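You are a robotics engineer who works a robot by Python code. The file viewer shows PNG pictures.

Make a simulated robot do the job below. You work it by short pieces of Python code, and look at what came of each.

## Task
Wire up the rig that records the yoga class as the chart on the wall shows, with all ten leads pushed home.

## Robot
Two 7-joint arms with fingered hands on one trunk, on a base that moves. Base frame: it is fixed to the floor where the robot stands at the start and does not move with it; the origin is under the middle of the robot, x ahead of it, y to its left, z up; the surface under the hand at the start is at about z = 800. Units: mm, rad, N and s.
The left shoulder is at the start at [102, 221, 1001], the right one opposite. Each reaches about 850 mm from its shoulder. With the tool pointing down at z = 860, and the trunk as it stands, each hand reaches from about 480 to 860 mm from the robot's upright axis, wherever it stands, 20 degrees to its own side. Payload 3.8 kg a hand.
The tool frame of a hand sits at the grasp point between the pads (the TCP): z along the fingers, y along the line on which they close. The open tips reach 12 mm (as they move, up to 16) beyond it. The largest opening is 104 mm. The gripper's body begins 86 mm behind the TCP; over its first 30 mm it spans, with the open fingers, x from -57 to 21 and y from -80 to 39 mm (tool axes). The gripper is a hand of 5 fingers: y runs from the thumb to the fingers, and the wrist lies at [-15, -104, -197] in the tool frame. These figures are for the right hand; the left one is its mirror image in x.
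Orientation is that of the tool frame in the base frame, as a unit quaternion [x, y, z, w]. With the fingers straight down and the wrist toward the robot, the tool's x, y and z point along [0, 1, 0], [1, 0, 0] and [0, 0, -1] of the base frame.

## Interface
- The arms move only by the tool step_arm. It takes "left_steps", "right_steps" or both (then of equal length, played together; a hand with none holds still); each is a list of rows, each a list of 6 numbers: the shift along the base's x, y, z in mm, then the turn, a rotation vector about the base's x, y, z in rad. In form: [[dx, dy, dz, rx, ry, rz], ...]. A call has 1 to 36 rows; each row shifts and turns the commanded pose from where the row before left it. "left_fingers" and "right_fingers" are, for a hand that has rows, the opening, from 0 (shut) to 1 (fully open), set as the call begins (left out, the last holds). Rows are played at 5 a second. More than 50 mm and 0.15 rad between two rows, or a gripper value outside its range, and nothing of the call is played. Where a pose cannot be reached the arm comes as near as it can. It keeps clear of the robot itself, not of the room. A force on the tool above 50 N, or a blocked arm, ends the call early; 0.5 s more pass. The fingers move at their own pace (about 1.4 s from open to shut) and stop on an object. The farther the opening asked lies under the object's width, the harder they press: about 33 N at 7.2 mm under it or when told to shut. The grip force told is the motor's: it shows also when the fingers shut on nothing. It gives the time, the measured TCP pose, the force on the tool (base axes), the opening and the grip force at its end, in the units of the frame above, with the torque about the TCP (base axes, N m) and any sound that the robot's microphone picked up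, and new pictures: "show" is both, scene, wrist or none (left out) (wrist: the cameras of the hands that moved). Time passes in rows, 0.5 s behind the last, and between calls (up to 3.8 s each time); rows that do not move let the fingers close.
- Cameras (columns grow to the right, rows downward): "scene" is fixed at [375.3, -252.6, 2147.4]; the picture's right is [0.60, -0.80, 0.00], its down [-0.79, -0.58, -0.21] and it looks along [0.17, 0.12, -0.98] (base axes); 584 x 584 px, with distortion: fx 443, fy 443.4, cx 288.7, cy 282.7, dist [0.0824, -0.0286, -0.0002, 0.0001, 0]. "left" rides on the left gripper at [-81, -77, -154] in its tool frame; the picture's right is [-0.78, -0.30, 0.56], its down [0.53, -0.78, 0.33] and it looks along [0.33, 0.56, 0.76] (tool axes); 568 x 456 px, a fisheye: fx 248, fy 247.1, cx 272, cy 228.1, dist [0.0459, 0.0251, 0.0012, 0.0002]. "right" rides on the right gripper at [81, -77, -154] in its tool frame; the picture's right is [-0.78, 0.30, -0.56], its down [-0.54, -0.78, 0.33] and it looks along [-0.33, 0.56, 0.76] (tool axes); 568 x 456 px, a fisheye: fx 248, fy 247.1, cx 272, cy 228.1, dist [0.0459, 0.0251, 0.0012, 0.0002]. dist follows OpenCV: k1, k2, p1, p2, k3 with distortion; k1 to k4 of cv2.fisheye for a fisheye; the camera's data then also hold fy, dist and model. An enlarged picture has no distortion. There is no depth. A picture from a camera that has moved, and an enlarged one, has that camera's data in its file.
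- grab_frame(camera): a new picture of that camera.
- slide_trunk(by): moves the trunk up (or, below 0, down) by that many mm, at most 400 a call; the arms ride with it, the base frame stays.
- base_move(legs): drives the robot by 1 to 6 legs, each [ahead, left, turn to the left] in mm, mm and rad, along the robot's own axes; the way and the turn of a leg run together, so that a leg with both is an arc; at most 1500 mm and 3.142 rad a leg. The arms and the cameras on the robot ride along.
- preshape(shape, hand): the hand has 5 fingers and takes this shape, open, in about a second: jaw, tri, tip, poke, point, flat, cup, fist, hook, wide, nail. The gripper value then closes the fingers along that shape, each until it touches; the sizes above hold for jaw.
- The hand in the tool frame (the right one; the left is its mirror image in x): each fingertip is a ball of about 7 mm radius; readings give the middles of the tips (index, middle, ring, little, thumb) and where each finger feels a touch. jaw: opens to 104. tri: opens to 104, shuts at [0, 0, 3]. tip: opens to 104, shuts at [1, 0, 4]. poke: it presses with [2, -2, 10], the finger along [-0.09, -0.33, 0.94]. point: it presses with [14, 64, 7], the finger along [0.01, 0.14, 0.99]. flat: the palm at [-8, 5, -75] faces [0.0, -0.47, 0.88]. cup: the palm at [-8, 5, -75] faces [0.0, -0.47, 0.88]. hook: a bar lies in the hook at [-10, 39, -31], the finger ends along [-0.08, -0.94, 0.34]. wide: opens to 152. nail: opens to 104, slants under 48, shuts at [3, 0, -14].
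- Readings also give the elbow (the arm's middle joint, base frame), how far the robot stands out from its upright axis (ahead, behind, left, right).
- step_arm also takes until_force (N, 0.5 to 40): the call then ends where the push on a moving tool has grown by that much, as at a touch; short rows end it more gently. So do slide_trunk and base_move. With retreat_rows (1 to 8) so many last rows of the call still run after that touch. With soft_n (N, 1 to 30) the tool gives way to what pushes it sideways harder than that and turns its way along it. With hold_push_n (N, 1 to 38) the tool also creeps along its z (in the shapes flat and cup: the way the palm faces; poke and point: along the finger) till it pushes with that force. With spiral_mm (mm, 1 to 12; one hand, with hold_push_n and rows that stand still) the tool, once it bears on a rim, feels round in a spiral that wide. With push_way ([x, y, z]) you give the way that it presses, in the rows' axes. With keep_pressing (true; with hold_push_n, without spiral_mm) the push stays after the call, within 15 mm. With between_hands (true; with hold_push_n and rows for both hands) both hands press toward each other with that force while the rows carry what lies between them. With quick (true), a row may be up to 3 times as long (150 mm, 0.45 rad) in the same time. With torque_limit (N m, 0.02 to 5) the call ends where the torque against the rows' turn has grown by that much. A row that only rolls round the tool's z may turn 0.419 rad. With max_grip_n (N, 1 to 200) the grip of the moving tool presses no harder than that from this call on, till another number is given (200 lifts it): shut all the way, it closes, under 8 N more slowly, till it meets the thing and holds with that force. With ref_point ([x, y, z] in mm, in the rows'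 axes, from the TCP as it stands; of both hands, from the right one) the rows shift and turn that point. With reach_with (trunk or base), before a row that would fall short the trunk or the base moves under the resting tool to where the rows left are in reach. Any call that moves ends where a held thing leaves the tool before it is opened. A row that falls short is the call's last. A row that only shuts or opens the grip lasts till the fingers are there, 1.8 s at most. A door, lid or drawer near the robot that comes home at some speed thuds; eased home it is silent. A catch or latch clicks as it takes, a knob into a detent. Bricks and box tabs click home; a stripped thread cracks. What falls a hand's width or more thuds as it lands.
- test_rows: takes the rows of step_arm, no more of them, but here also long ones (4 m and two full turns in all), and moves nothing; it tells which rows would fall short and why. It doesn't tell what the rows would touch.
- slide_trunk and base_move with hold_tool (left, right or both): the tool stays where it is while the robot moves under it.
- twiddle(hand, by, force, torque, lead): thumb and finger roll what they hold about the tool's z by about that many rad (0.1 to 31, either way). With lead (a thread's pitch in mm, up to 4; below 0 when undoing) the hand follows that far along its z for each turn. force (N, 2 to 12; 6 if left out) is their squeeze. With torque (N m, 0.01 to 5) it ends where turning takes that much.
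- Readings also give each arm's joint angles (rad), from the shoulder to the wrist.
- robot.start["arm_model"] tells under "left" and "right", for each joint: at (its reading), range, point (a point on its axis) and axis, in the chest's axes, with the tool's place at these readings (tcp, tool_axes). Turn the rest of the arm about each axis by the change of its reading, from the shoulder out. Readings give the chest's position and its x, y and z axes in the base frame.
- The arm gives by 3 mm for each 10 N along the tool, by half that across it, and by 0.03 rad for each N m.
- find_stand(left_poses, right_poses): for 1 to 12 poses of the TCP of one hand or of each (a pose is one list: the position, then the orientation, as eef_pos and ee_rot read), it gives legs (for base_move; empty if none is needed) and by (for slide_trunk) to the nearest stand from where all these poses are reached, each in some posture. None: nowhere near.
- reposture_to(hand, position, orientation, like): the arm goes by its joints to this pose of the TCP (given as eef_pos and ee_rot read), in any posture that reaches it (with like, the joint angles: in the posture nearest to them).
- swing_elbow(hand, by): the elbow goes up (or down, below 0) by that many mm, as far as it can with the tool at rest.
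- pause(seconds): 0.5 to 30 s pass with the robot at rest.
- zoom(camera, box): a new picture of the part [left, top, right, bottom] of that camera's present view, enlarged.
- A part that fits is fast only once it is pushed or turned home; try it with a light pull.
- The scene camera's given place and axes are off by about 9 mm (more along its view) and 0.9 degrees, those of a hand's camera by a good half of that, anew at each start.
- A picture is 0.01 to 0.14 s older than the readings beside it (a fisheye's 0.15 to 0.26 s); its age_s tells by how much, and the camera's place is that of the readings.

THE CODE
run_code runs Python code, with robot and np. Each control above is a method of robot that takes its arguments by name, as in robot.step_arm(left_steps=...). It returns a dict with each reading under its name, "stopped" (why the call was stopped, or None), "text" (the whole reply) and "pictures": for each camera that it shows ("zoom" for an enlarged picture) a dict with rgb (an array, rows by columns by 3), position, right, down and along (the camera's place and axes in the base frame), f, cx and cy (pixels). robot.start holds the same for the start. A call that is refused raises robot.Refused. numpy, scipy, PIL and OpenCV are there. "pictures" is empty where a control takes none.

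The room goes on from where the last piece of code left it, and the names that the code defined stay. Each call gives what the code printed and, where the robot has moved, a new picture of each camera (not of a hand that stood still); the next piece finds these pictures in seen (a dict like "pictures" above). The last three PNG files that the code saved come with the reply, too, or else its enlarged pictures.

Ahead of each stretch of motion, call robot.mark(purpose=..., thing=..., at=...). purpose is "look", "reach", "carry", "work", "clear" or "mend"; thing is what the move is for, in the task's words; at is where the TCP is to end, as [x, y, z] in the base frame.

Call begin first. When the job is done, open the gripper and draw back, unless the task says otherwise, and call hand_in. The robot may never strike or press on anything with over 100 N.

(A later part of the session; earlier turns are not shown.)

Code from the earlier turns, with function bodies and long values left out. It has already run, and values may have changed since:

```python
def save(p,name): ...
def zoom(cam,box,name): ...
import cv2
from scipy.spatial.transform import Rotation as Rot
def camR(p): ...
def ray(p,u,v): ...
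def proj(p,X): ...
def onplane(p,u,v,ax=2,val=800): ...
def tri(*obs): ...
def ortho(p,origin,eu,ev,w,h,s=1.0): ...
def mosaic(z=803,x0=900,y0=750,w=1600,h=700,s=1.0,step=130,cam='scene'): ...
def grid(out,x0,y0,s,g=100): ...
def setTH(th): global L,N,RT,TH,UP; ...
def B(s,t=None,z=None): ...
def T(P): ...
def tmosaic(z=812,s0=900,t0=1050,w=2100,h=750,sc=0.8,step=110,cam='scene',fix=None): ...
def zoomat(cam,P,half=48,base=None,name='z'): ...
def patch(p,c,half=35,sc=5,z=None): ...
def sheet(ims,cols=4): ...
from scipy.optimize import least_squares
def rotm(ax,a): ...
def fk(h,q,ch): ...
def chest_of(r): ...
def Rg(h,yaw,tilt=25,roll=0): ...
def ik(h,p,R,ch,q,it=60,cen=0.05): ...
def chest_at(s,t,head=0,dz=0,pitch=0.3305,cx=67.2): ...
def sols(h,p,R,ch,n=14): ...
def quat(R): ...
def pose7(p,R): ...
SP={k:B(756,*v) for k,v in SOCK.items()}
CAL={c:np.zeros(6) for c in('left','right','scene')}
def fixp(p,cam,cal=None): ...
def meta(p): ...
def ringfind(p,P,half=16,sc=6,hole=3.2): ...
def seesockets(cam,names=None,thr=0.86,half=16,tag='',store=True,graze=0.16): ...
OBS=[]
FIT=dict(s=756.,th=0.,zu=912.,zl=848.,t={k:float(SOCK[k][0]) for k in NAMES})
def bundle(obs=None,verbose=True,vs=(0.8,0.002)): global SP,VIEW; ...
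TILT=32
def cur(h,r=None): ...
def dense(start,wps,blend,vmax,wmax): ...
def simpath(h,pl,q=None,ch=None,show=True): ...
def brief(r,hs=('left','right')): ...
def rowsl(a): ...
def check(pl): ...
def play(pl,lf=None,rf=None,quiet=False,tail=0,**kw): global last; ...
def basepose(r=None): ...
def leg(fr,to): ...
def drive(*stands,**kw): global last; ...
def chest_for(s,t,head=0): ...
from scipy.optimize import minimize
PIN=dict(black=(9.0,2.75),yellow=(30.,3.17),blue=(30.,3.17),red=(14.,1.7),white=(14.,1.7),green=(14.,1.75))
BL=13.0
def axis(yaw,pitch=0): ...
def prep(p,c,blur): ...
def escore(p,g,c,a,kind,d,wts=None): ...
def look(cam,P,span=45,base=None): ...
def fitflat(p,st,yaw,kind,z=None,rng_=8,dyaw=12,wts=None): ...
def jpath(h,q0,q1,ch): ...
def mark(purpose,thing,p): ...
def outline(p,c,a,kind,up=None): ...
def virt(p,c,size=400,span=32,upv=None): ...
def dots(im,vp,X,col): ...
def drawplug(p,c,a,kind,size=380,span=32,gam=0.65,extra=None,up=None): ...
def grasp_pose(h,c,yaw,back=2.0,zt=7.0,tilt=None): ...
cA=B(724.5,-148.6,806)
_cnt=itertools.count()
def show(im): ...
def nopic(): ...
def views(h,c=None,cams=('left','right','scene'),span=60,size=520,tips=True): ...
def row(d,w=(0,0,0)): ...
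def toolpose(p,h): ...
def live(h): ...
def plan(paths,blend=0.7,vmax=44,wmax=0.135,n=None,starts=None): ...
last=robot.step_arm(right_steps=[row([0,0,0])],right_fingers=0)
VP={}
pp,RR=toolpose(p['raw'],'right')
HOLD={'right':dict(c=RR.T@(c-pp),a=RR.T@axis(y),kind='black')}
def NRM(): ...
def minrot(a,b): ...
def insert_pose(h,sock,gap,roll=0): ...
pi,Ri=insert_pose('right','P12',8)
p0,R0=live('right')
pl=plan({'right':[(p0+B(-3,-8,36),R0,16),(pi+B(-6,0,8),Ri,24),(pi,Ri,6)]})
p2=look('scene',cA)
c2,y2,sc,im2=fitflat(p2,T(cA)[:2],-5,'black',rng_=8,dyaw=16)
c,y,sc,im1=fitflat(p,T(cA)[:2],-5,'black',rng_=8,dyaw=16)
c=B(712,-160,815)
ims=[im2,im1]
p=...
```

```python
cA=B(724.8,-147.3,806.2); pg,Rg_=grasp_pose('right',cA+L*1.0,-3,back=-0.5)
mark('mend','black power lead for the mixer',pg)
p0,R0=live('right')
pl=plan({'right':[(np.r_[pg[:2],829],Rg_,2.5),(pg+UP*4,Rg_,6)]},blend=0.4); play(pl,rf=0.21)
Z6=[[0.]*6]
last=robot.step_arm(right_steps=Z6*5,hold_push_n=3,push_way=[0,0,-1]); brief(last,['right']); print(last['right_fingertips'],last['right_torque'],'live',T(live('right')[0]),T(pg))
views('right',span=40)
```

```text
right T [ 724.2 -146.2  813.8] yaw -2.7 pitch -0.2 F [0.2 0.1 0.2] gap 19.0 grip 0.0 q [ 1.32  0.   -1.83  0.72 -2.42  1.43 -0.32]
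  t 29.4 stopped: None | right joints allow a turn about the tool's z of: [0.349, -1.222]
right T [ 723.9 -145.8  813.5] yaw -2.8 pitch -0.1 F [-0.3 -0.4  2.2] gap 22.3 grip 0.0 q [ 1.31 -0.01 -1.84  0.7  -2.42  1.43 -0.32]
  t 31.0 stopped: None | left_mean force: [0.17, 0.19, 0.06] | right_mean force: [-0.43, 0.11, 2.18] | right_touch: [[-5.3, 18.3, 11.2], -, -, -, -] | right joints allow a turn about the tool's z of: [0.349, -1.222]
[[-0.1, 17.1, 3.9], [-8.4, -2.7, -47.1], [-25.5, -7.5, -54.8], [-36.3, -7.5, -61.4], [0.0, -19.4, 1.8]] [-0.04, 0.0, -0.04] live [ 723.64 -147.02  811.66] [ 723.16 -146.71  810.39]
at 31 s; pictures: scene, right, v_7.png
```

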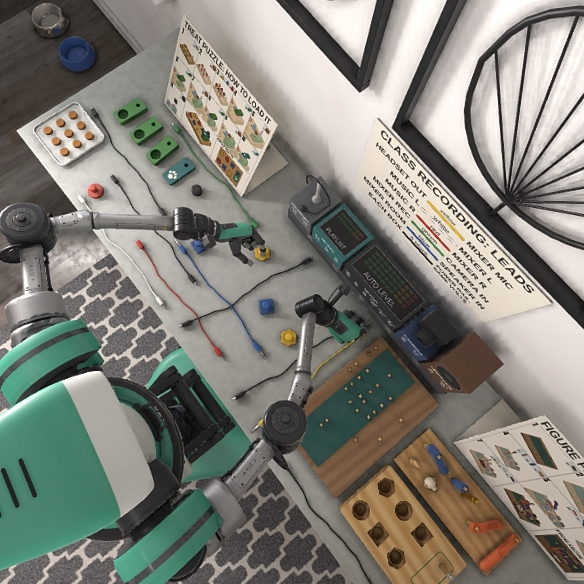

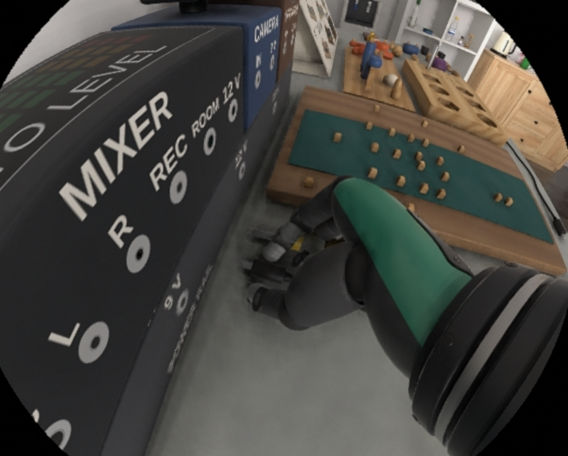

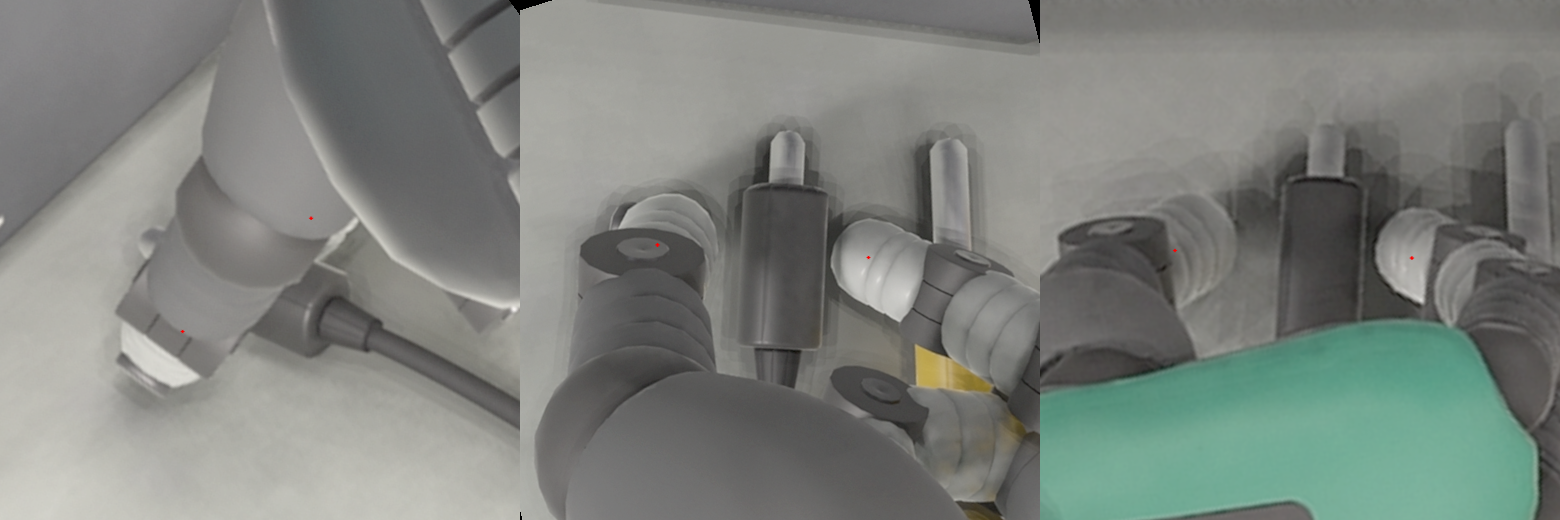

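```python
last=robot.step_arm(right_steps=Z6*3,hold_push_n=6,push_way=[0,0,-1]); brief(last,['right']); print(last['right_fingertips'],'live',T(live('right')[0]))
last=robot.step_arm(right_steps=Z6*2,right_fingers=0,max_grip_n=12,hold_push_n=5,push_way=[0,0,-1]); brief(last,['right']); print(last['right_fingertips'],last['right_torque'],'live',T(live('right')[0]))
views('right',span=32)
```

```text
right T [ 723.4 -145.5  813. ] yaw -2.9 pitch 0.2 F [0.1 1.5 3.6] gap 24.3 grip 13.8 q [ 1.31 -0.   -1.84  0.71 -2.42  1.42 -0.32]
  t 32.1 stopped: None | left_mean force: [0.1, 0.31, -0.33] | right_mean force: [-0.89, 0.26, 4.93] | right_touch: [-, -, -, -, [-4.0, -20.1, 11.4]] | right joints allow a turn about the tool's z of: [0.349, -1.222]
[[1.7, 17.0, 3.2], [-8.4, -2.7, -47.1], [-25.5, -7.5, -54.8], [-36.3, -7.5, -61.4], [0.2, -17.8, 2.5]] live [ 723.69 -145.7   811.94]
right T [ 723.9 -145.4  810.8] yaw -3.0 pitch 0.1 F [-0.3  0.7  4.6] gap 17.7 grip 11.4 q [ 1.31 -0.01 -1.84  0.7  -2.42  1.42 -0.32]
  t 33.4 stopped: None | left_mean force: [0.25, -0.24, 0.16] | right_mean force: [-0.46, 0.18, 4.61] | right_touch: [[1.2, 8.0, 3.7], -, -, -, [0.6, -5.7, 2.6]] | right joints allow a turn about the tool's z of: [0.349, -1.222]
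[[2.2, 12.1, 3.4], [-8.0, -2.6, -58.2], [-24.7, -5.9, -64.7], [-35.8, -5.9, -70.1], [1.6, -10.2, 1.0]] [-0.03, -0.03, -0.02] live [ 723.73 -146.83  810.2 ]
at 33 s; pictures: scene, right, v_8.png
```

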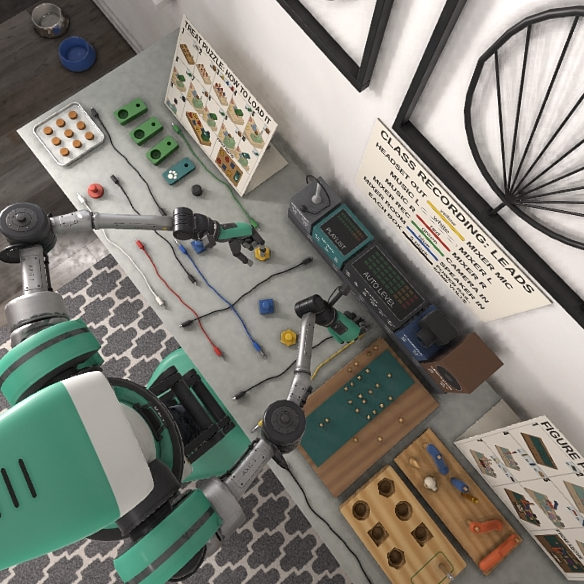

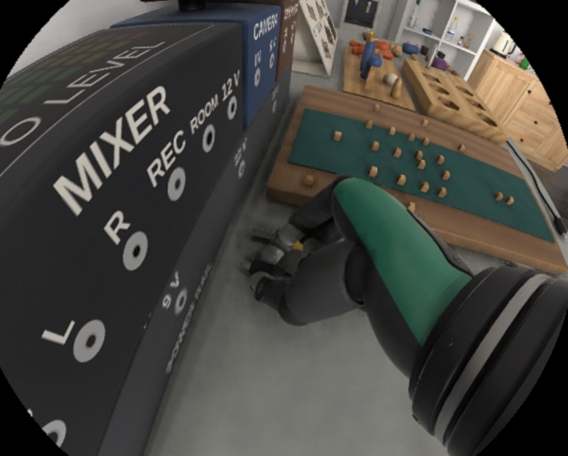

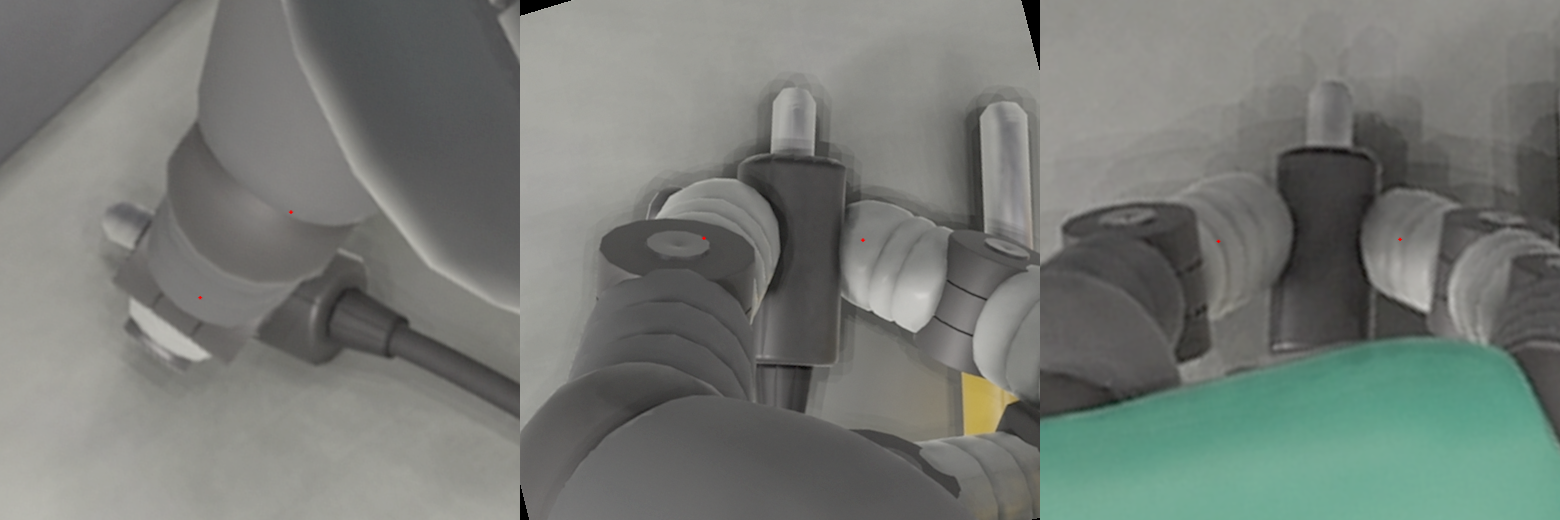

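```python
def holdflat(h,cguess,yaw,kind):
    p=look(h,cguess); c,y,sc,im=fitflat(p,T(cguess)[:2],yaw,kind,rng_=4,dyaw=8,wts=[0.6,1.5,1.5,1,0.3,1.5])
    pp,RR=toolpose(p['raw'],h); HOLD[h]=dict(c=RR.T@(c-pp),a=RR.T@axis(y),kind=kind,up=RR.T@UP); print(h,'plug',T(c).round(1),round(y,1),round(sc,1),'in hand',HOLD[h]['c'],HOLD[h]['a']); return im
im0=holdflat('right',cA,-3,'black')
mark('carry','black lead to the power rail 12 V',insert_pose('right','P12',8)[0])
last=robot.step_arm(right_steps=[row(B(0,0,3)),row(B(0,0,6)),row(B(0,-2,8)),row(B(0,-3,8)),row(B(0,-4,7))]+Z6*2); brief(last,['right']); print(last['right_fingertips'],last['right_torque'],'live',T(live('right')[0]))
def heldviews(h,cams=None,extra=None,size=420):
    H=HOLD[h]; pp,RR=live(h); c=pp+RR@H['c']; a=RR@H['a']; ims=[]
    for cam in cams or (h,'scene','left' if h=='right' else 'right'):
        p=look(cam,c+a*6)
        if p is not None: ims.append(drawplug(p,c,a,H['kind'],size=size,up=RR@H['up'],extra=extra))
    return ims
show(sheet([im0]+heldviews('right'),4))
```

```text
right plug [ 724.3 -150.5  806.2] 3.4 28.8 in hand [-1.45  3.64  3.81] [ 0.84 -0.11  0.53]
right T [ 724.9 -155.7  839.4] yaw -2.9 pitch -0.1 F [0.2 0.1 0. ] gap 11.9 grip 5.5 q [ 1.37  0.08 -1.82  0.85 -2.4   1.49 -0.31]
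  t 35.2 stopped: None | left_mean force: [-0.09, 0.11, -0.3] | right_mean force: [-0.23, -0.3, -0.1] | right_touch: [[0.3, 7.4, 4.8], -, -, -, [0.0, -5.1, 3.5]] | right joints allow a turn about the tool's z of: [0.698, -1.222]
[[1.5, 11.9, 4.7], [-7.8, -2.1, -57.6], [-24.8, -3.9, -65.2], [-37.4, -4.6, -70.2], [0.5, -11.2, 2.3]] [-0.01, -0.02, -0.01] live [ 724.13 -155.67  840.61]
at 35 s; pictures: scene, right, v_9.png
```

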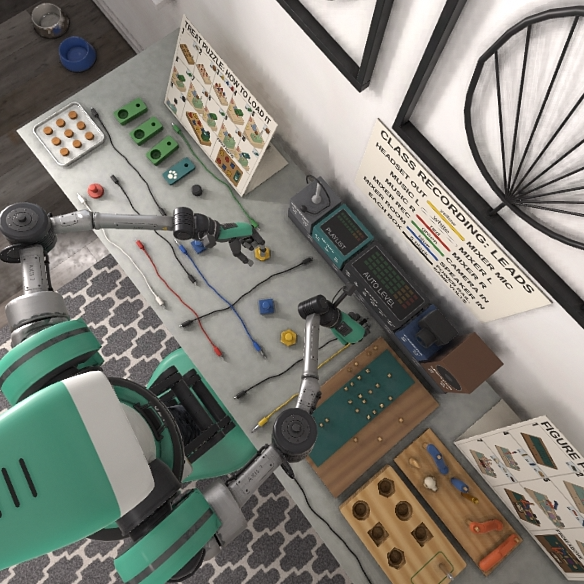

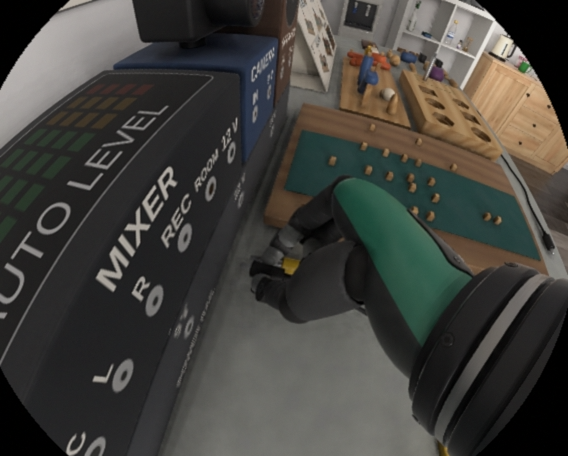

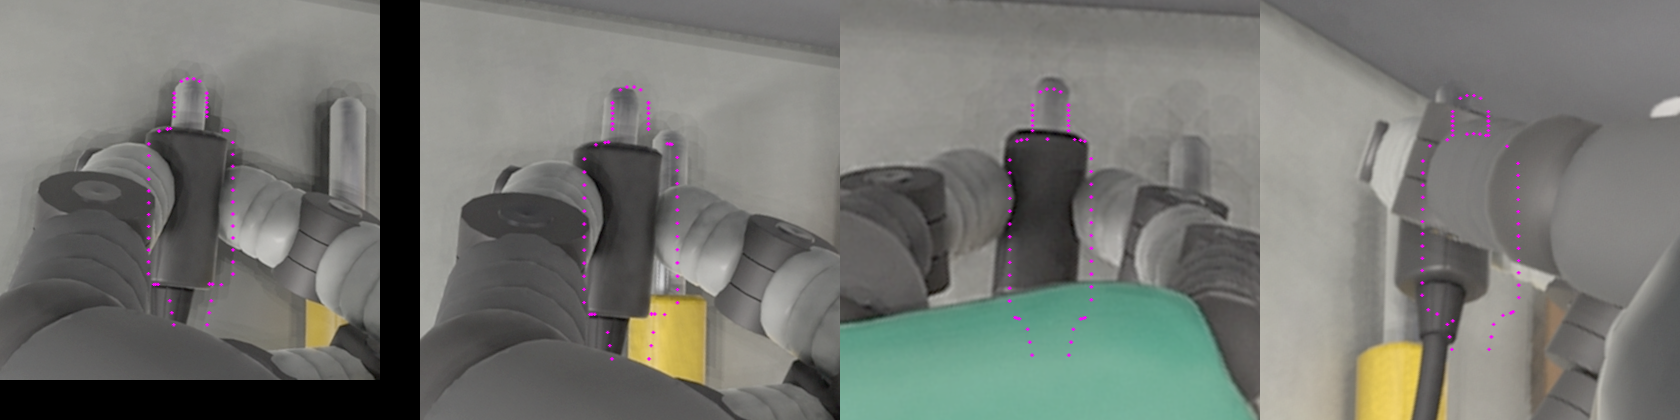

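```python
def segdist(o,X,A,Bp):
    # distance between sight lines o->X and the segment A-B, and whether the segment point is nearer than X
    d=X-o; D=np.linalg.norm(d,axis=1); d=d/D[:,None]; out=np.full(len(X),1e9)
    for f in np.linspace(0,1,6):
        q=A+(Bp-A)*f-o; k=d@q; dist=np.linalg.norm(q-k[:,None]*d,axis=1); out=np.minimum(out,np.where(k<D+6,dist,1e9))
    return out
def handmask(p,X,h,pose,tips):
    pp,RR=pose; sx=np.array([1 if h=='right' else -1,1,1]); W=lambda v:pp+RR@np.array(v,float)
    ti,tt=np.array(tips[0]),np.array(tips[4])
    caps=[(tt,tt+[0,-14,-8],10.3),(tt+[0,-14,-8],tt+sx*[3,-22,-35],11.5),(tt+sx*[3,-22,-35],sx*[0,-50,-90],19),(ti,ti+[0,13,-9],8.3),(ti+[0,13,-9],ti+[0,28,-28],10),(sx*[-12,-30,-95],sx*[-5,35,-65],27)]
    ok=np.ones(len(X),bool)
    for A,Bp,r in caps: ok&=segdist(p['position'],X,W(A),W(Bp))>r
    return ok
def escore2(p,g,c,a,kind,d,m,up=None):
    X,Nn,lab=outline(p,c,a,kind,up)
    if len(m)!=len(X): m=np.ones(len(X))
    q1=proj(p,X+d*Nn); q0=proj(p,X-d*Nn)
    s=lambda q: cv2.remap(g,q[:,0:1].astype(np.float32),q[:,1:2].astype(np.float32),cv2.INTER_LINEAR,borderMode=cv2.BORDER_REPLICATE)[:,0]
    return (np.tanh(np.linalg.norm(s(q1)-s(q0),axis=1)/0.25)*m).sum()
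def fit2d(p,c0,a0,kind,h=None,pose=None,tips=None,up=None,rng_=4,dang=8,sang=8,wts=(1,1.3,1.3,1,0.4,1.3)):
    # shifts along the axis and across the sight line, and a turn about the sight line
    v=c0-p['position']; v/=np.linalg.norm(v); w=np.cross(a0,v); w/=np.linalg.norm(w)
    def P(x): return c0+x[0]*a0+x[1]*w,np.cos(np.radians(x[2]))*a0+np.sin(np.radians(x[2]))*w
    def M(x):
        X,Nn,lab=outline(p,*P(x),kind,up); m=np.array(wts)[lab]
        return m*handmask(p,X,h,pose,tips) if h else m
    g=prep(p,c0,0.6); best=[]; gs=np.arange(-rng_,rng_+.01,0.66); S,Tt=np.meshgrid(gs,gs); S,Tt=S.ravel(),Tt.ravel(); off=S[:,None]*a0+Tt[:,None]*w
    for da in np.arange(-dang,dang+.1,2):
        X,Nn,lab=outline(p,*P([0,0,da]),kind,up); m=M([0,0,da])
        def smp(Y):
            q=proj(p,(Y[None]+off[:,None]).reshape(-1,3)).astype(np.float32).reshape(len(off),-1,2); return cv2.remap(g,q[...,0],q[...,1],cv2.INTER_LINEAR,borderMode=cv2.BORDER_REPLICATE)
        e=(np.tanh(np.linalg.norm(smp(X+0.8*Nn)-smp(X-0.8*Nn),axis=2)/0.25)*m).sum(1)/max(m.sum(),1)*30-0.5*(da/sang)**2; i=e.argmax(); best.append((e[i],S[i],Tt[i],da))
    x=np.array(max(best)[1:],float); m=M(x)
    for bl,d in((0.4,0.6),(0.22,0.4)):
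        g=prep(p,c0,bl); o=minimize(lambda x:-escore2(p,g,*P(x),kind,d,m,up)+0.3*(x[2]/sang)**2,x,method='Nelder-Mead',options=dict(initial_simplex=np.r_[[x],x+np.diag([.4,.4,1.2])],xatol=0.02,fatol=0.005)); x=o.x
    c,a=P(x); im,vp=virt(p,c+a*(PIN[kind][0]/2+3),400,30+(10 if PIN[kind][0]>20 else 0),upv=a0); im=(255*(im/255.)**0.65).astype('uint8')
    X=outline(p,c,a,kind,up)[0]; dots(im,vp,X[m>0] if len(m)==len(X) else X,(255,0,255) if kind!='red' else (0,255,255))
    return dict(c=c,a=a,x=x,w=w,score=-o.fun/max(m.sum(),1),im=im,vp=vp)
def refit(h,**kw):
    H=HOLD[h]; pp,RR=live(h); p=look(h,pp+RR@(H['c']+6*H['a'])); pose=toolpose(p['raw'],h); pp,RR=pose
    f=fit2d(p,pp+RR@H['c'],RR@H['a'],H['kind'],h,pose,last[h+'_fingertips'],RR@H['up'],**kw)
    H['c']=RR.T@(f['c']-pp); H['a']=RR.T@f['a']; print(h,'refit',f['x'].round(2),'score %.2f'%f['score'],'c',H['c'],'a',H['a']); return f
a0=np.array([np.cos(np.radians(TILT)),0,np.sin(np.radians(TILT))]); up0=np.array([np.sin(np.radians(TILT)),0,-np.cos(np.radians(TILT))])
HOLD['right'].update(c=np.array([-1.45,1.0,4.3]),a=a0.copy(),up=up0.copy())
f0=refit('right')
pi,Ri=insert_pose('right','P12',8); p0,R0=live('right')
pl=plan({'right':[(pi+B(-8,22,7),Ri,18),(pi,Ri,9)]})
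play(pl,rf=0,max_grip_n=20,tail=2); print(last['right_fingertips'],'live',T(live('right')[0]),T(pi))
f1=refit('right')
g,ims=seesockets('right',half=24,tag='t6',graze=0.1,thr=0.8,store=False); print(g)
show(sheet([f0['im'],f1['im']]+ims,5))
```

```text
right refit [-0.82  0.57  0.66] score 0.60 c [-2.26  0.48  4.06] a [ 0.85 -0.01  0.53]
right T [ 737.7 -219.5  837.9] yaw -0.5 pitch 0.6 F [ 0.1 -0.2  0. ] gap 11.8 grip 8.3 q [ 1.4   0.26 -1.85  0.97 -2.43  1.39 -0.35]
  t 37.5 stopped: None | left_mean force: [0.21, -0.09, 0.03] | right_mean force: [-0.03, -0.39, -0.24] | right_touch: [[1.2, 7.0, 3.8], -, -, -, [-0.9, -5.5, 4.4]] | right joints allow a turn about the tool's z of: [0.873, -1.047]
[[0.9, 11.9, 3.0], [-9.1, -2.3, -58.8], [-25.2, -4.4, -65.5], [-37.4, -4.6, -70.2], [1.0, -9.9, 1.8]] live [ 738.44 -220.87  838.39] [ 738.61 -220.32  838.94]
right refit [ 0.08  0.1  -0.21] score 0.54 c [-2.22  0.39  4.14] a [ 0.85 -0.01  0.53]
{'XR': (1.3, -3.5), 'REC': (0.0, -3.5), 'ROOM': (-1.0, -3.5), 'X12': (-2.3, -3.5), 'CIN': (-3.8, -3.3), 'C9': (-5.3, -3.5), 'SIN': (-6.7, -3.3), 'S15': (-7.5, -3.0), 'P9': (1.2, -5.7), 'P12': (-2.8, -5.5), 'P15': (-6.0, -5.3)}
at 38 s; pictures: scene, right, v_10.png
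```

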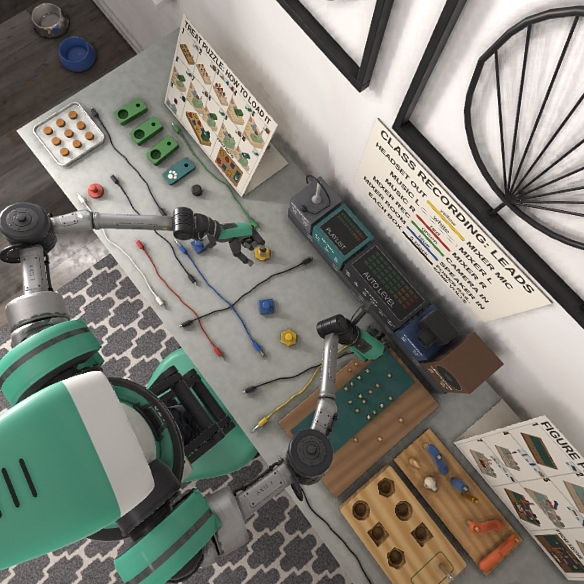

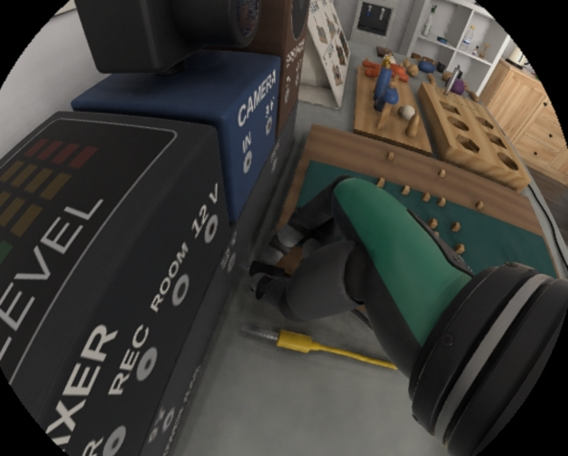

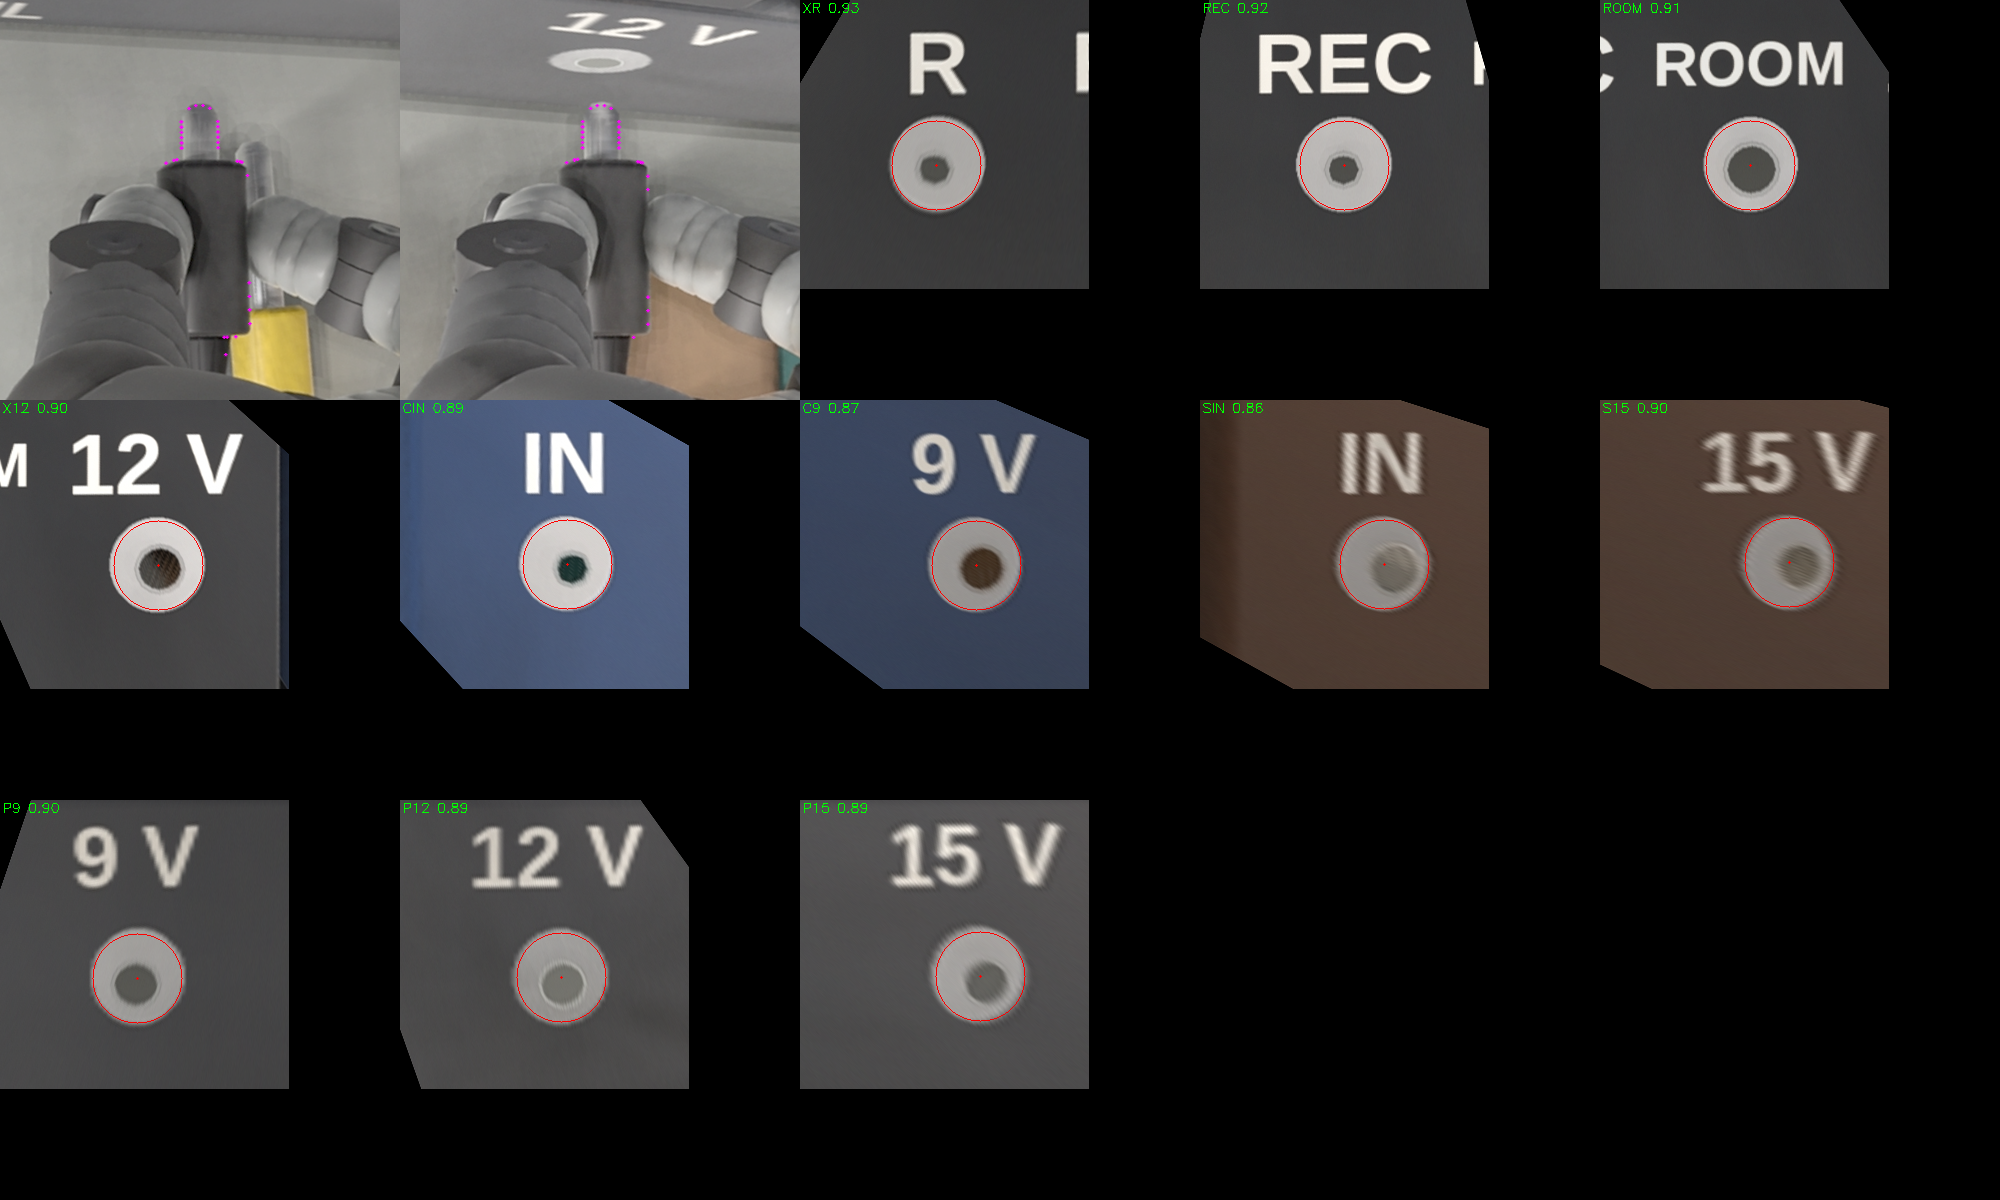

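```python
g,ims=seesockets('right',half=24,tag='t6',graze=0.1,thr=0.85)
g,ims=seesockets('left',half=20,tag='t6',thr=0.88); print(g)
bundle(verbose=2,vs=(1.0,0.002))
def pnp(obs,cam,vs=(1.2,0.003)):
    Rs=camR(obs[0]['p']); P0=np.array(obs[0]['p']['position']); dirs=np.array([Rs.T@ray(o['p'],*o['uv'])[1] for o in obs]); X=np.array([SP[o['name']] for o in obs])
    e1=np.cross(dirs,[0,1,0.]); e1/=np.linalg.norm(e1,axis=1)[:,None]; e2=np.cross(dirs,e1)
    def res(x):
        d=CAL[cam]+x; c=Rot.from_rotvec(-d[3:]).apply((X-P0)@Rs-d[:3]); return np.r_[(c*e1).sum(1)/0.15,(c*e2).sum(1)/0.15,x[:3]/vs[0],x[3:]/vs[1]]
    s=least_squares(res,np.zeros(6),x_scale=[1,1,1,.002,.002,.002],loss='soft_l1',f_scale=2.0)
    return s.x,np.sqrt((res(s.x)[:-6]**2).mean())*0.15
def align(h,sock,tag=None,**kw):
    n0=len(OBS); tag=tag or 'a%d'%next(_cnt)
    near=sorted([k for k in SP if k not in USED],key=lambda k:np.linalg.norm(SP[k]-SP[sock]))[:9]
    g,ims=seesockets(h,names=near,half=24,tag=tag,graze=0.1,thr=0.84); obs=OBS[n0:]
    f=refit(h,**kw); H=HOLD[h]; raw=robot.grab_frame(camera=h)['pictures'][h]
    dv,rms=pnp(obs,h) if obs else (np.zeros(6),0)
    pp,RR=toolpose(raw,h); A=fixp(raw,h); Bc=fixp(raw,h,CAL[h]+dv); Rd=camR(Bc)@camR(A).T
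    c=Bc['position']+Rd@(pp+RR@H['c']-A['position']); a=Rd@RR@H['a']; tip=c+a*(BL+PIN[H['kind']][0])
    e=T(SP[sock]-tip); n=NRM(); da=T(a-n)
    print(h,sock,'rings',list(g),'rms %.2f'%rms,'view shift',T(c-(pp+RR@H['c'])).round(1),'\n   socket - tip (s,t,z)',e.round(2),'axis off yaw %.1f pitch %.1f'%(np.degrees(da[1]),np.degrees(da[2])))
    return dict(e=e,a=a,tip=tip,c=c,im=f['im'],tcp=Bc['position']+Rd@(pp-A['position']),rings=list(g))
USED=set()
A=align('right','P12')
# the same from above
pp,RR=live('right'); p=look('scene',A['c']); f=fit2d(p,A['c'],A['a'],'black','right',(pp,RR),last['right_fingertips'],UP); print('scene',f['x'],T(f['w']),f['score'])
dots(f['im'],f['vp'],[SP['P12']],(0,255,0))
show(sheet([A['im'],f['im']],2))
```

```text
{'M5': (0.5, 1.5), 'ML': (0.7, 1.5), 'MR': (0.8, 1.7), 'MIC': (1.0, 1.7), 'XL': (1.0, 1.7), 'XR': (1.2, 1.7), 'REC': (1.2, 1.7), 'ROOM': (1.2, 1.7), 'X12': (1.3, 1.7), 'CIN': (2.0, 2.0), 'C9': (2.3, 2.0), 'P6': (0.8, 1.7), 'P9': (1.3, 1.8), 'P12': (1.7, 2.0)}
left [-3.31 -1.24 -1.07] [-5.06  6.45 -9.65] sd [1.48 1.27 1.62] [1.77 1.67 2.43]
right [1.98 2.2  4.12] [-0.99  3.79  0.09] sd [0.94 0.88 1.53] [1.46 1.7  2.35]
scene [ 4.31 -3.58  6.86] [13.04 11.77 -5.39] sd [3.24 3.33 3.1 ] [2.55 2.48 2.54]
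s 767.4 th -0.0038 zu 900.4 zl 834.3 sd [1.11 0.   1.46 1.52] rms 0.06 max 0.25
{'H6': 219.5, 'HOUT': 171.4, 'M5': 113.0, 'ML': 70.9, 'MR': 28.7, 'MIC': -25.6, 'XL': -61.7, 'XR': -98.0, 'REC': -134.0, 'ROOM': -170.2, 'X12': -206.3, 'CIN': -262.6, 'C9': -310.6, 'SIN': -370.9, 'S15': -419.0, 'P5': 141.3, 'P6': 20.8, 'P9': -99.8, 'P12': -220.3, 'P15': -340.8}
('left', 't1') [ 0.98 -0.36  0.83] [-0.71  0.31 -0.55]
('left', 't2') [-0.73  0.94  0.13] [-0.21  0.08 -1.46]
('left', 't3') [-0.65 -1.05 -1.54] [1.01 0.04 0.6 ]
('left', 't6') [0.16 0.35 0.31] [-0.61  0.23  0.45]
('right', 't1') [-0.15  0.53  0.27] [-0.23 -1.5   0.51]
('right', 't2') [ 0.29  0.14 -0.35] [ 0.41  0.92 -1.24]
('right', 't4') [ 0.81 -0.32  0.33] [-0.64  1.05  0.5 ]
('right', 't5') [-0.61 -0.42  0.29] [ 0.16 -0.03 -0.06]
('right', 't6') [-0.16  0.24 -0.24] [ 0.18 -0.06  0.26]
right refit [0.63 0.3  0.02] score 0.52 c [-1.75  0.11  4.57] a [ 0.85 -0.01  0.53]
right P12 rings ['P12', 'X12', 'CIN', 'ROOM', 'REC', 'C9', 'P15', 'P9', 'XR'] rms 0.05 view shift [0.1 0.3 0.1] 
   socket - tip (s,t,z) [6.68 0.41 0.45] axis off yaw -0.4 pitch 0.4
scene [-0.35 -1.48  1.53] [ 0.    1.   -0.06] 0.4690179077732439
at 38 s; pictures: v_12.png
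```

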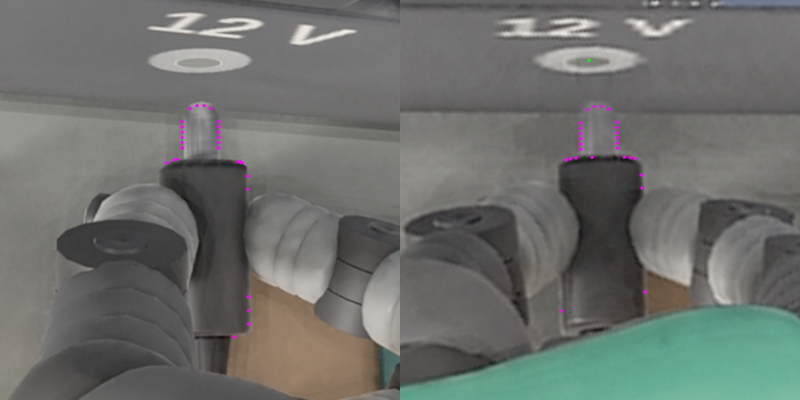

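```python
p=look('left',A['tip'],span=30); p=fixp(p['raw']|{'rgb':p['rgb']},'left',CAL['left']+VIEW[('left','t6')])
im,vp=virt(p,A['tip'],800,25,upv=UP); im=(255*(im/255.)**0.65).astype('uint8')
dots(im,vp,outline(p,A['c'],A['a'],'black')[0],(255,0,255)); dots(im,vp,[SP['P12']],(0,255,0))
print(T(A['tip']-p['position']))
show(im)
```

```text
[ 253.7  -426.98 -298.98]
at 38 s; pictures: v_13.png
```

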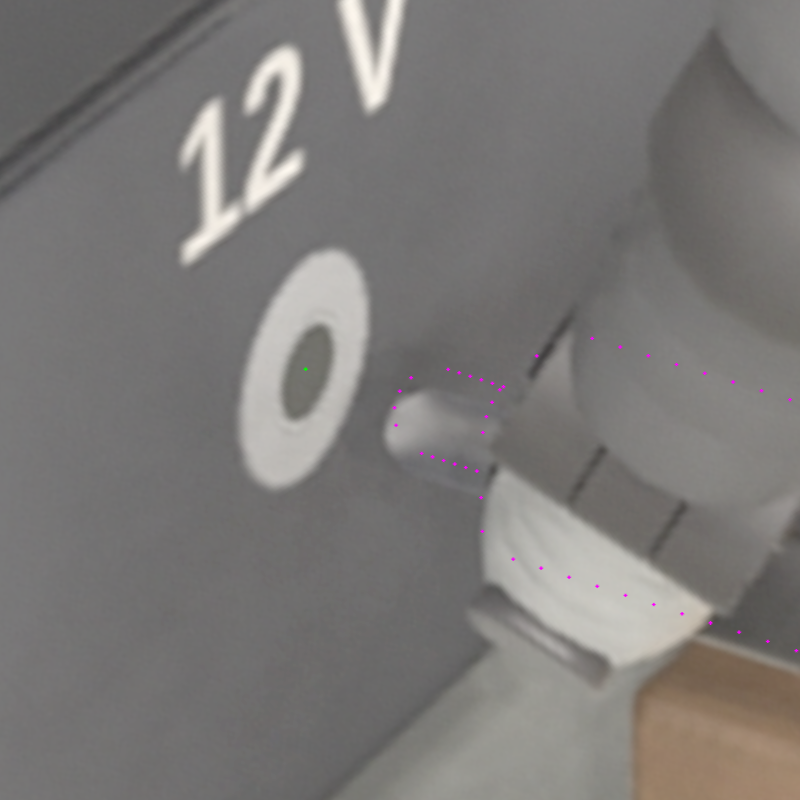

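```python
pp,RR=live('right'); vown=A['tip']-fixp(robot.grab_frame(camera='right')['pictures']['right'],'right')['position']; vown-=N*(vown@N); vown/=np.linalg.norm(vown)
HOLD['right']['c']=HOLD['right']['c']+RR.T@vown*3.1; e=A['e']-T(vown*3.1); print(e,HOLD['right']['c'])
mark('work','push black lead into the power rail 12 V',pp+B(e)+N*9)
last=robot.step_arm(right_steps=[row(B(1.5,e[1]*0.6,e[2]*0.6)),row(B(2.5,e[1]*0.4,e[2]*0.4))]); brief(last,['right']); print(T(live('right')[0]-pp))
p1=live('right')[0]
last=robot.step_arm(right_steps=Z6*10,hold_push_n=14,push_way=[float(x) for x in NRM()],spiral_mm=3); brief(last,['right']); print(last['right_fingertips'],T(live('right')[0]-p1))
views('right',c=SP['P12']-N*12,span=30,tips=False)
```

```text
[6.68 1.65 3.29] [-3.27  1.35  6.97]
right T [ 742.4 -217.8  840.2] yaw -0.5 pitch 0.6 F [-0.1  0.2 -0.1] gap 12.1 grip 9.3 q [ 1.4   0.24 -1.84  0.95 -2.42  1.39 -0.36]
  t 38.4 stopped: None | right_touch: [[1.5, 7.1, 4.4], -, -, -, [1.6, -4.8, 3.7]] | right joints allow a turn about the tool's z of: [0.698, -1.047]
[4.17 2.96 4.96]
right T [ 758.4 -218.3  847.7] yaw -2.0 pitch -2.0 F [-4.8 -0.1 -0.6] gap 1.4 grip 15.8 q [ 1.4   0.14 -1.81  0.74 -2.36  1.36 -0.48]
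  t 43.0 stopped: stopped in row 10 (right hand): it sank and bears again, or is held from two sides; the commanded pose is now the measured one | left_mean force: [-0.02, -0.11, 0.04] | right_mean force: [-4.21, 0.93, 0.9] | right joints allow a turn about the tool's z of: [0.349, -1.222] | the right tool went since the first touch: [11.0, -2.5, 6.0] | stopped in row 10 (right hand): it sank and bears again, or is held from two sides; the commanded pose is now the measured one
[[0.5, 5.5, 3.6], [-9.0, -2.6, -55.3], [-25.5, -5.0, -62.0], [-36.9, -5.8, -68.0], [0.3, -2.6, 1.7]] [16.48 -0.37  4.89]
at 43 s; pictures: scene, right, left, v_14.png
```

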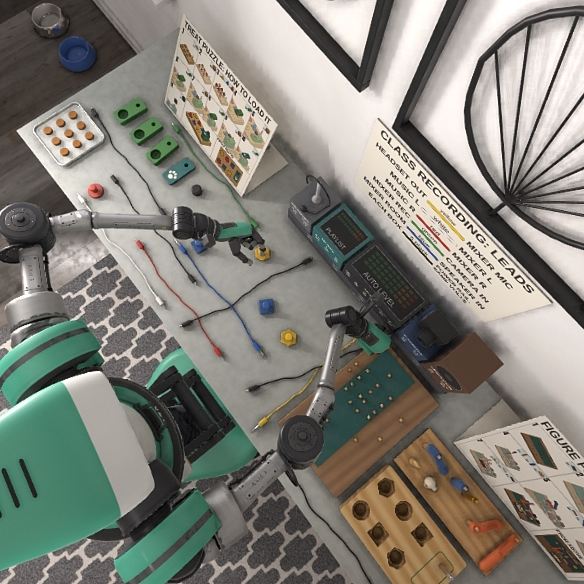

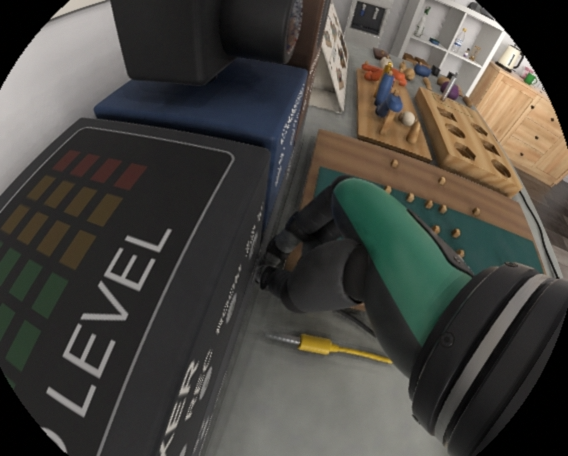

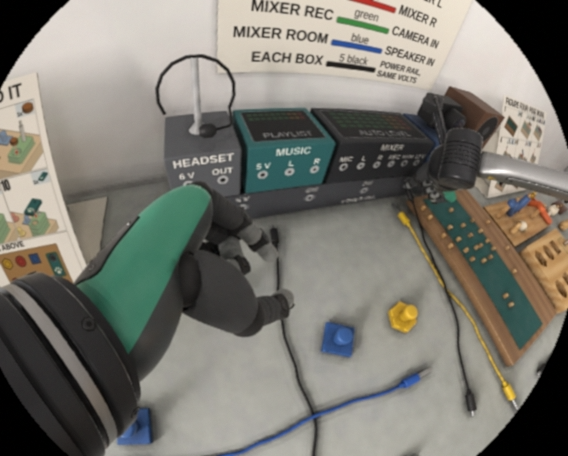

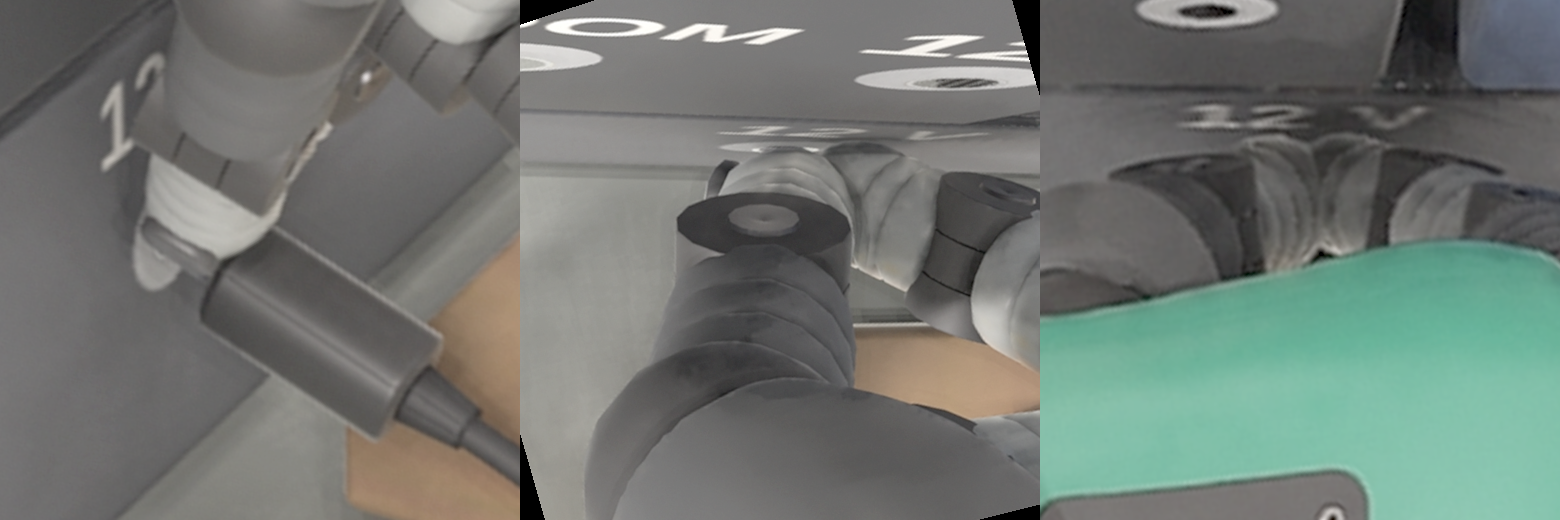

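```python
pp,RR=live('right'); mark('mend','black lead at the power rail 12 V',pp+B(-14,0,16))
last=robot.step_arm(right_steps=[row(B(-2,0,3)),row(B(-5,0,6)),row(B(-7,0,7))]+Z6*2); brief(last,['right'])
views('right',c=SP['P12']-N*16,span=30,tips=False)
```

```text
right T [ 757.7 -218.   850.9] yaw -2.1 pitch -2.3 F [-2.4 -0.  -0.1] gap 1.0 grip 20.0 q [ 1.4   0.15 -1.81  0.75 -2.36  1.37 -0.48]
  t 43.7 stopped: stopped in row 2 (right hand): the held thing left the tool; the commanded pose is now the measured one | right joints allow a turn about the tool's z of: [0.349, -1.222] | stopped in row 2 (right hand): the held thing left the tool; the commanded pose is now the measured one
at 44 s; pictures: scene, right, left, v_15.png
```

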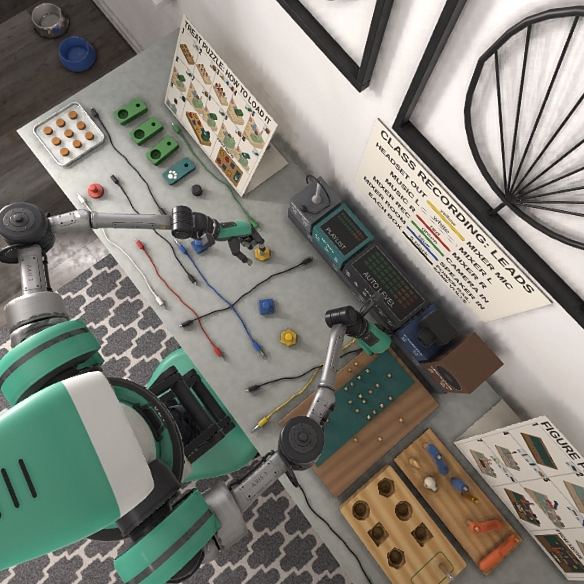

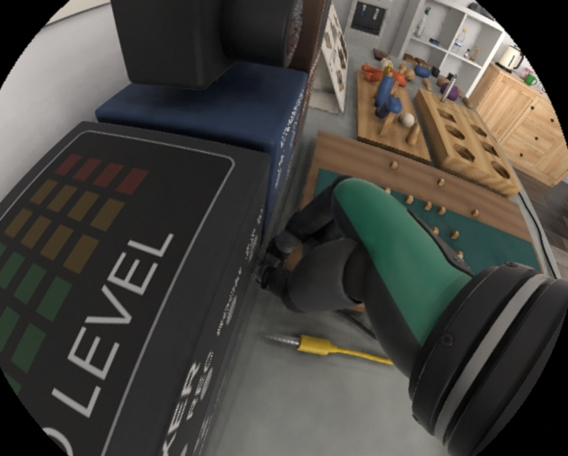

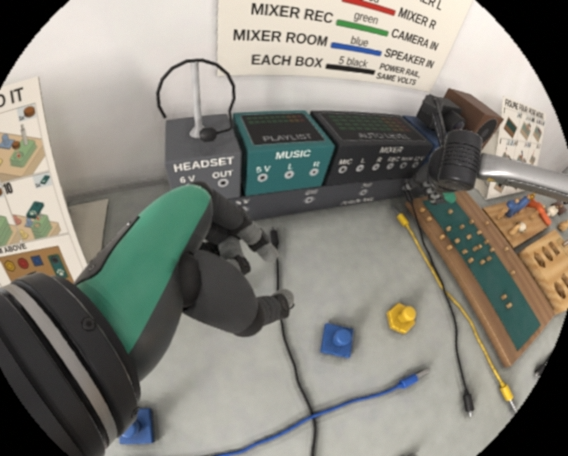

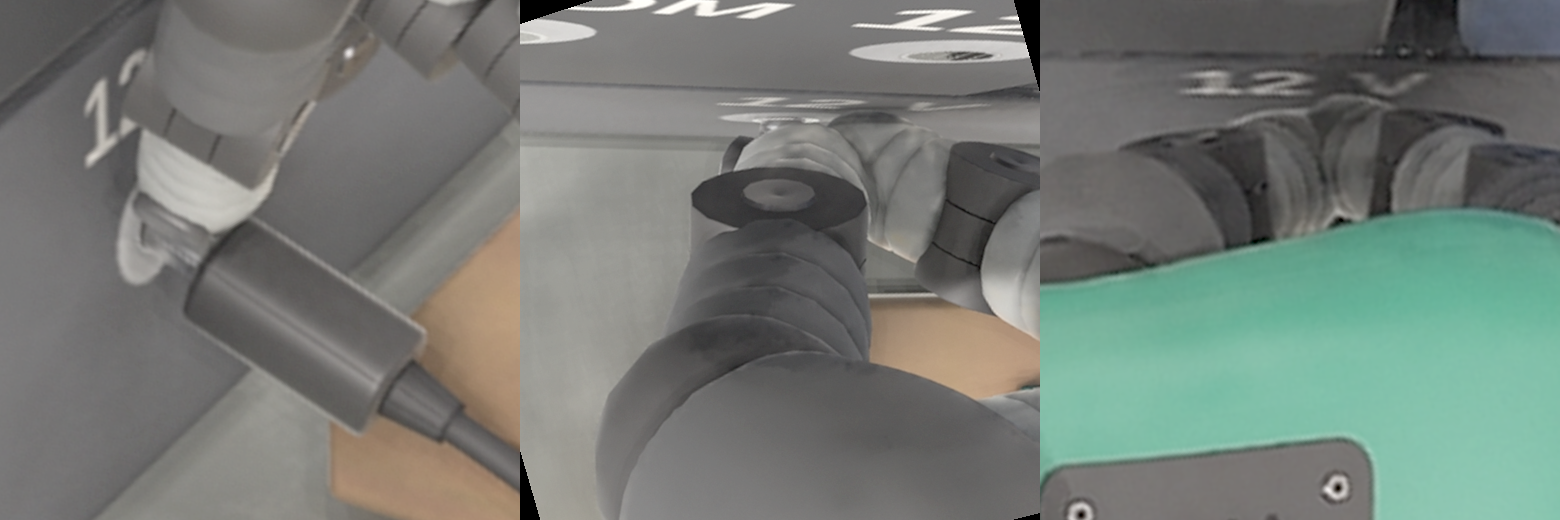

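```python
last=robot.step_arm(right_steps=[row(B(-4,0,1)),row(B(-6,0,4)),row(B(-6,0,5))]); brief(last,['right'])
last=robot.step_arm(right_steps=[row(B(-2,0,1))]+Z6*2,right_fingers=0.24); brief(last,['right'])
views('right',c=SP['P12']-N*16,span=30,tips=False)
```

```text
right T [ 744.  -218.   860.1] yaw -1.9 pitch -1.9 F [-0.1  0.8 -0.3] gap 1.4 grip 19.7 q [ 1.43  0.23 -1.82  0.93 -2.37  1.44 -0.42]
  t 44.7 stopped: None | right joints allow a turn about the tool's z of: [0.524, -1.222]
right T [ 742.3 -217.9  861.6] yaw -2.0 pitch -2.0 F [-0.3  0.6 -0.1] gap 25.6 grip 0.1 q [ 1.44  0.24 -1.82  0.94 -2.37  1.44 -0.42]
  t 45.8 stopped: None | left_mean force: [0.09, 0.04, -0.07] | right_mean force: [-0.26, -0.03, -0.44] | right joints allow a turn about the tool's z of: [0.698, -1.222]
at 46 s; pictures: scene, right, v_16.png
```

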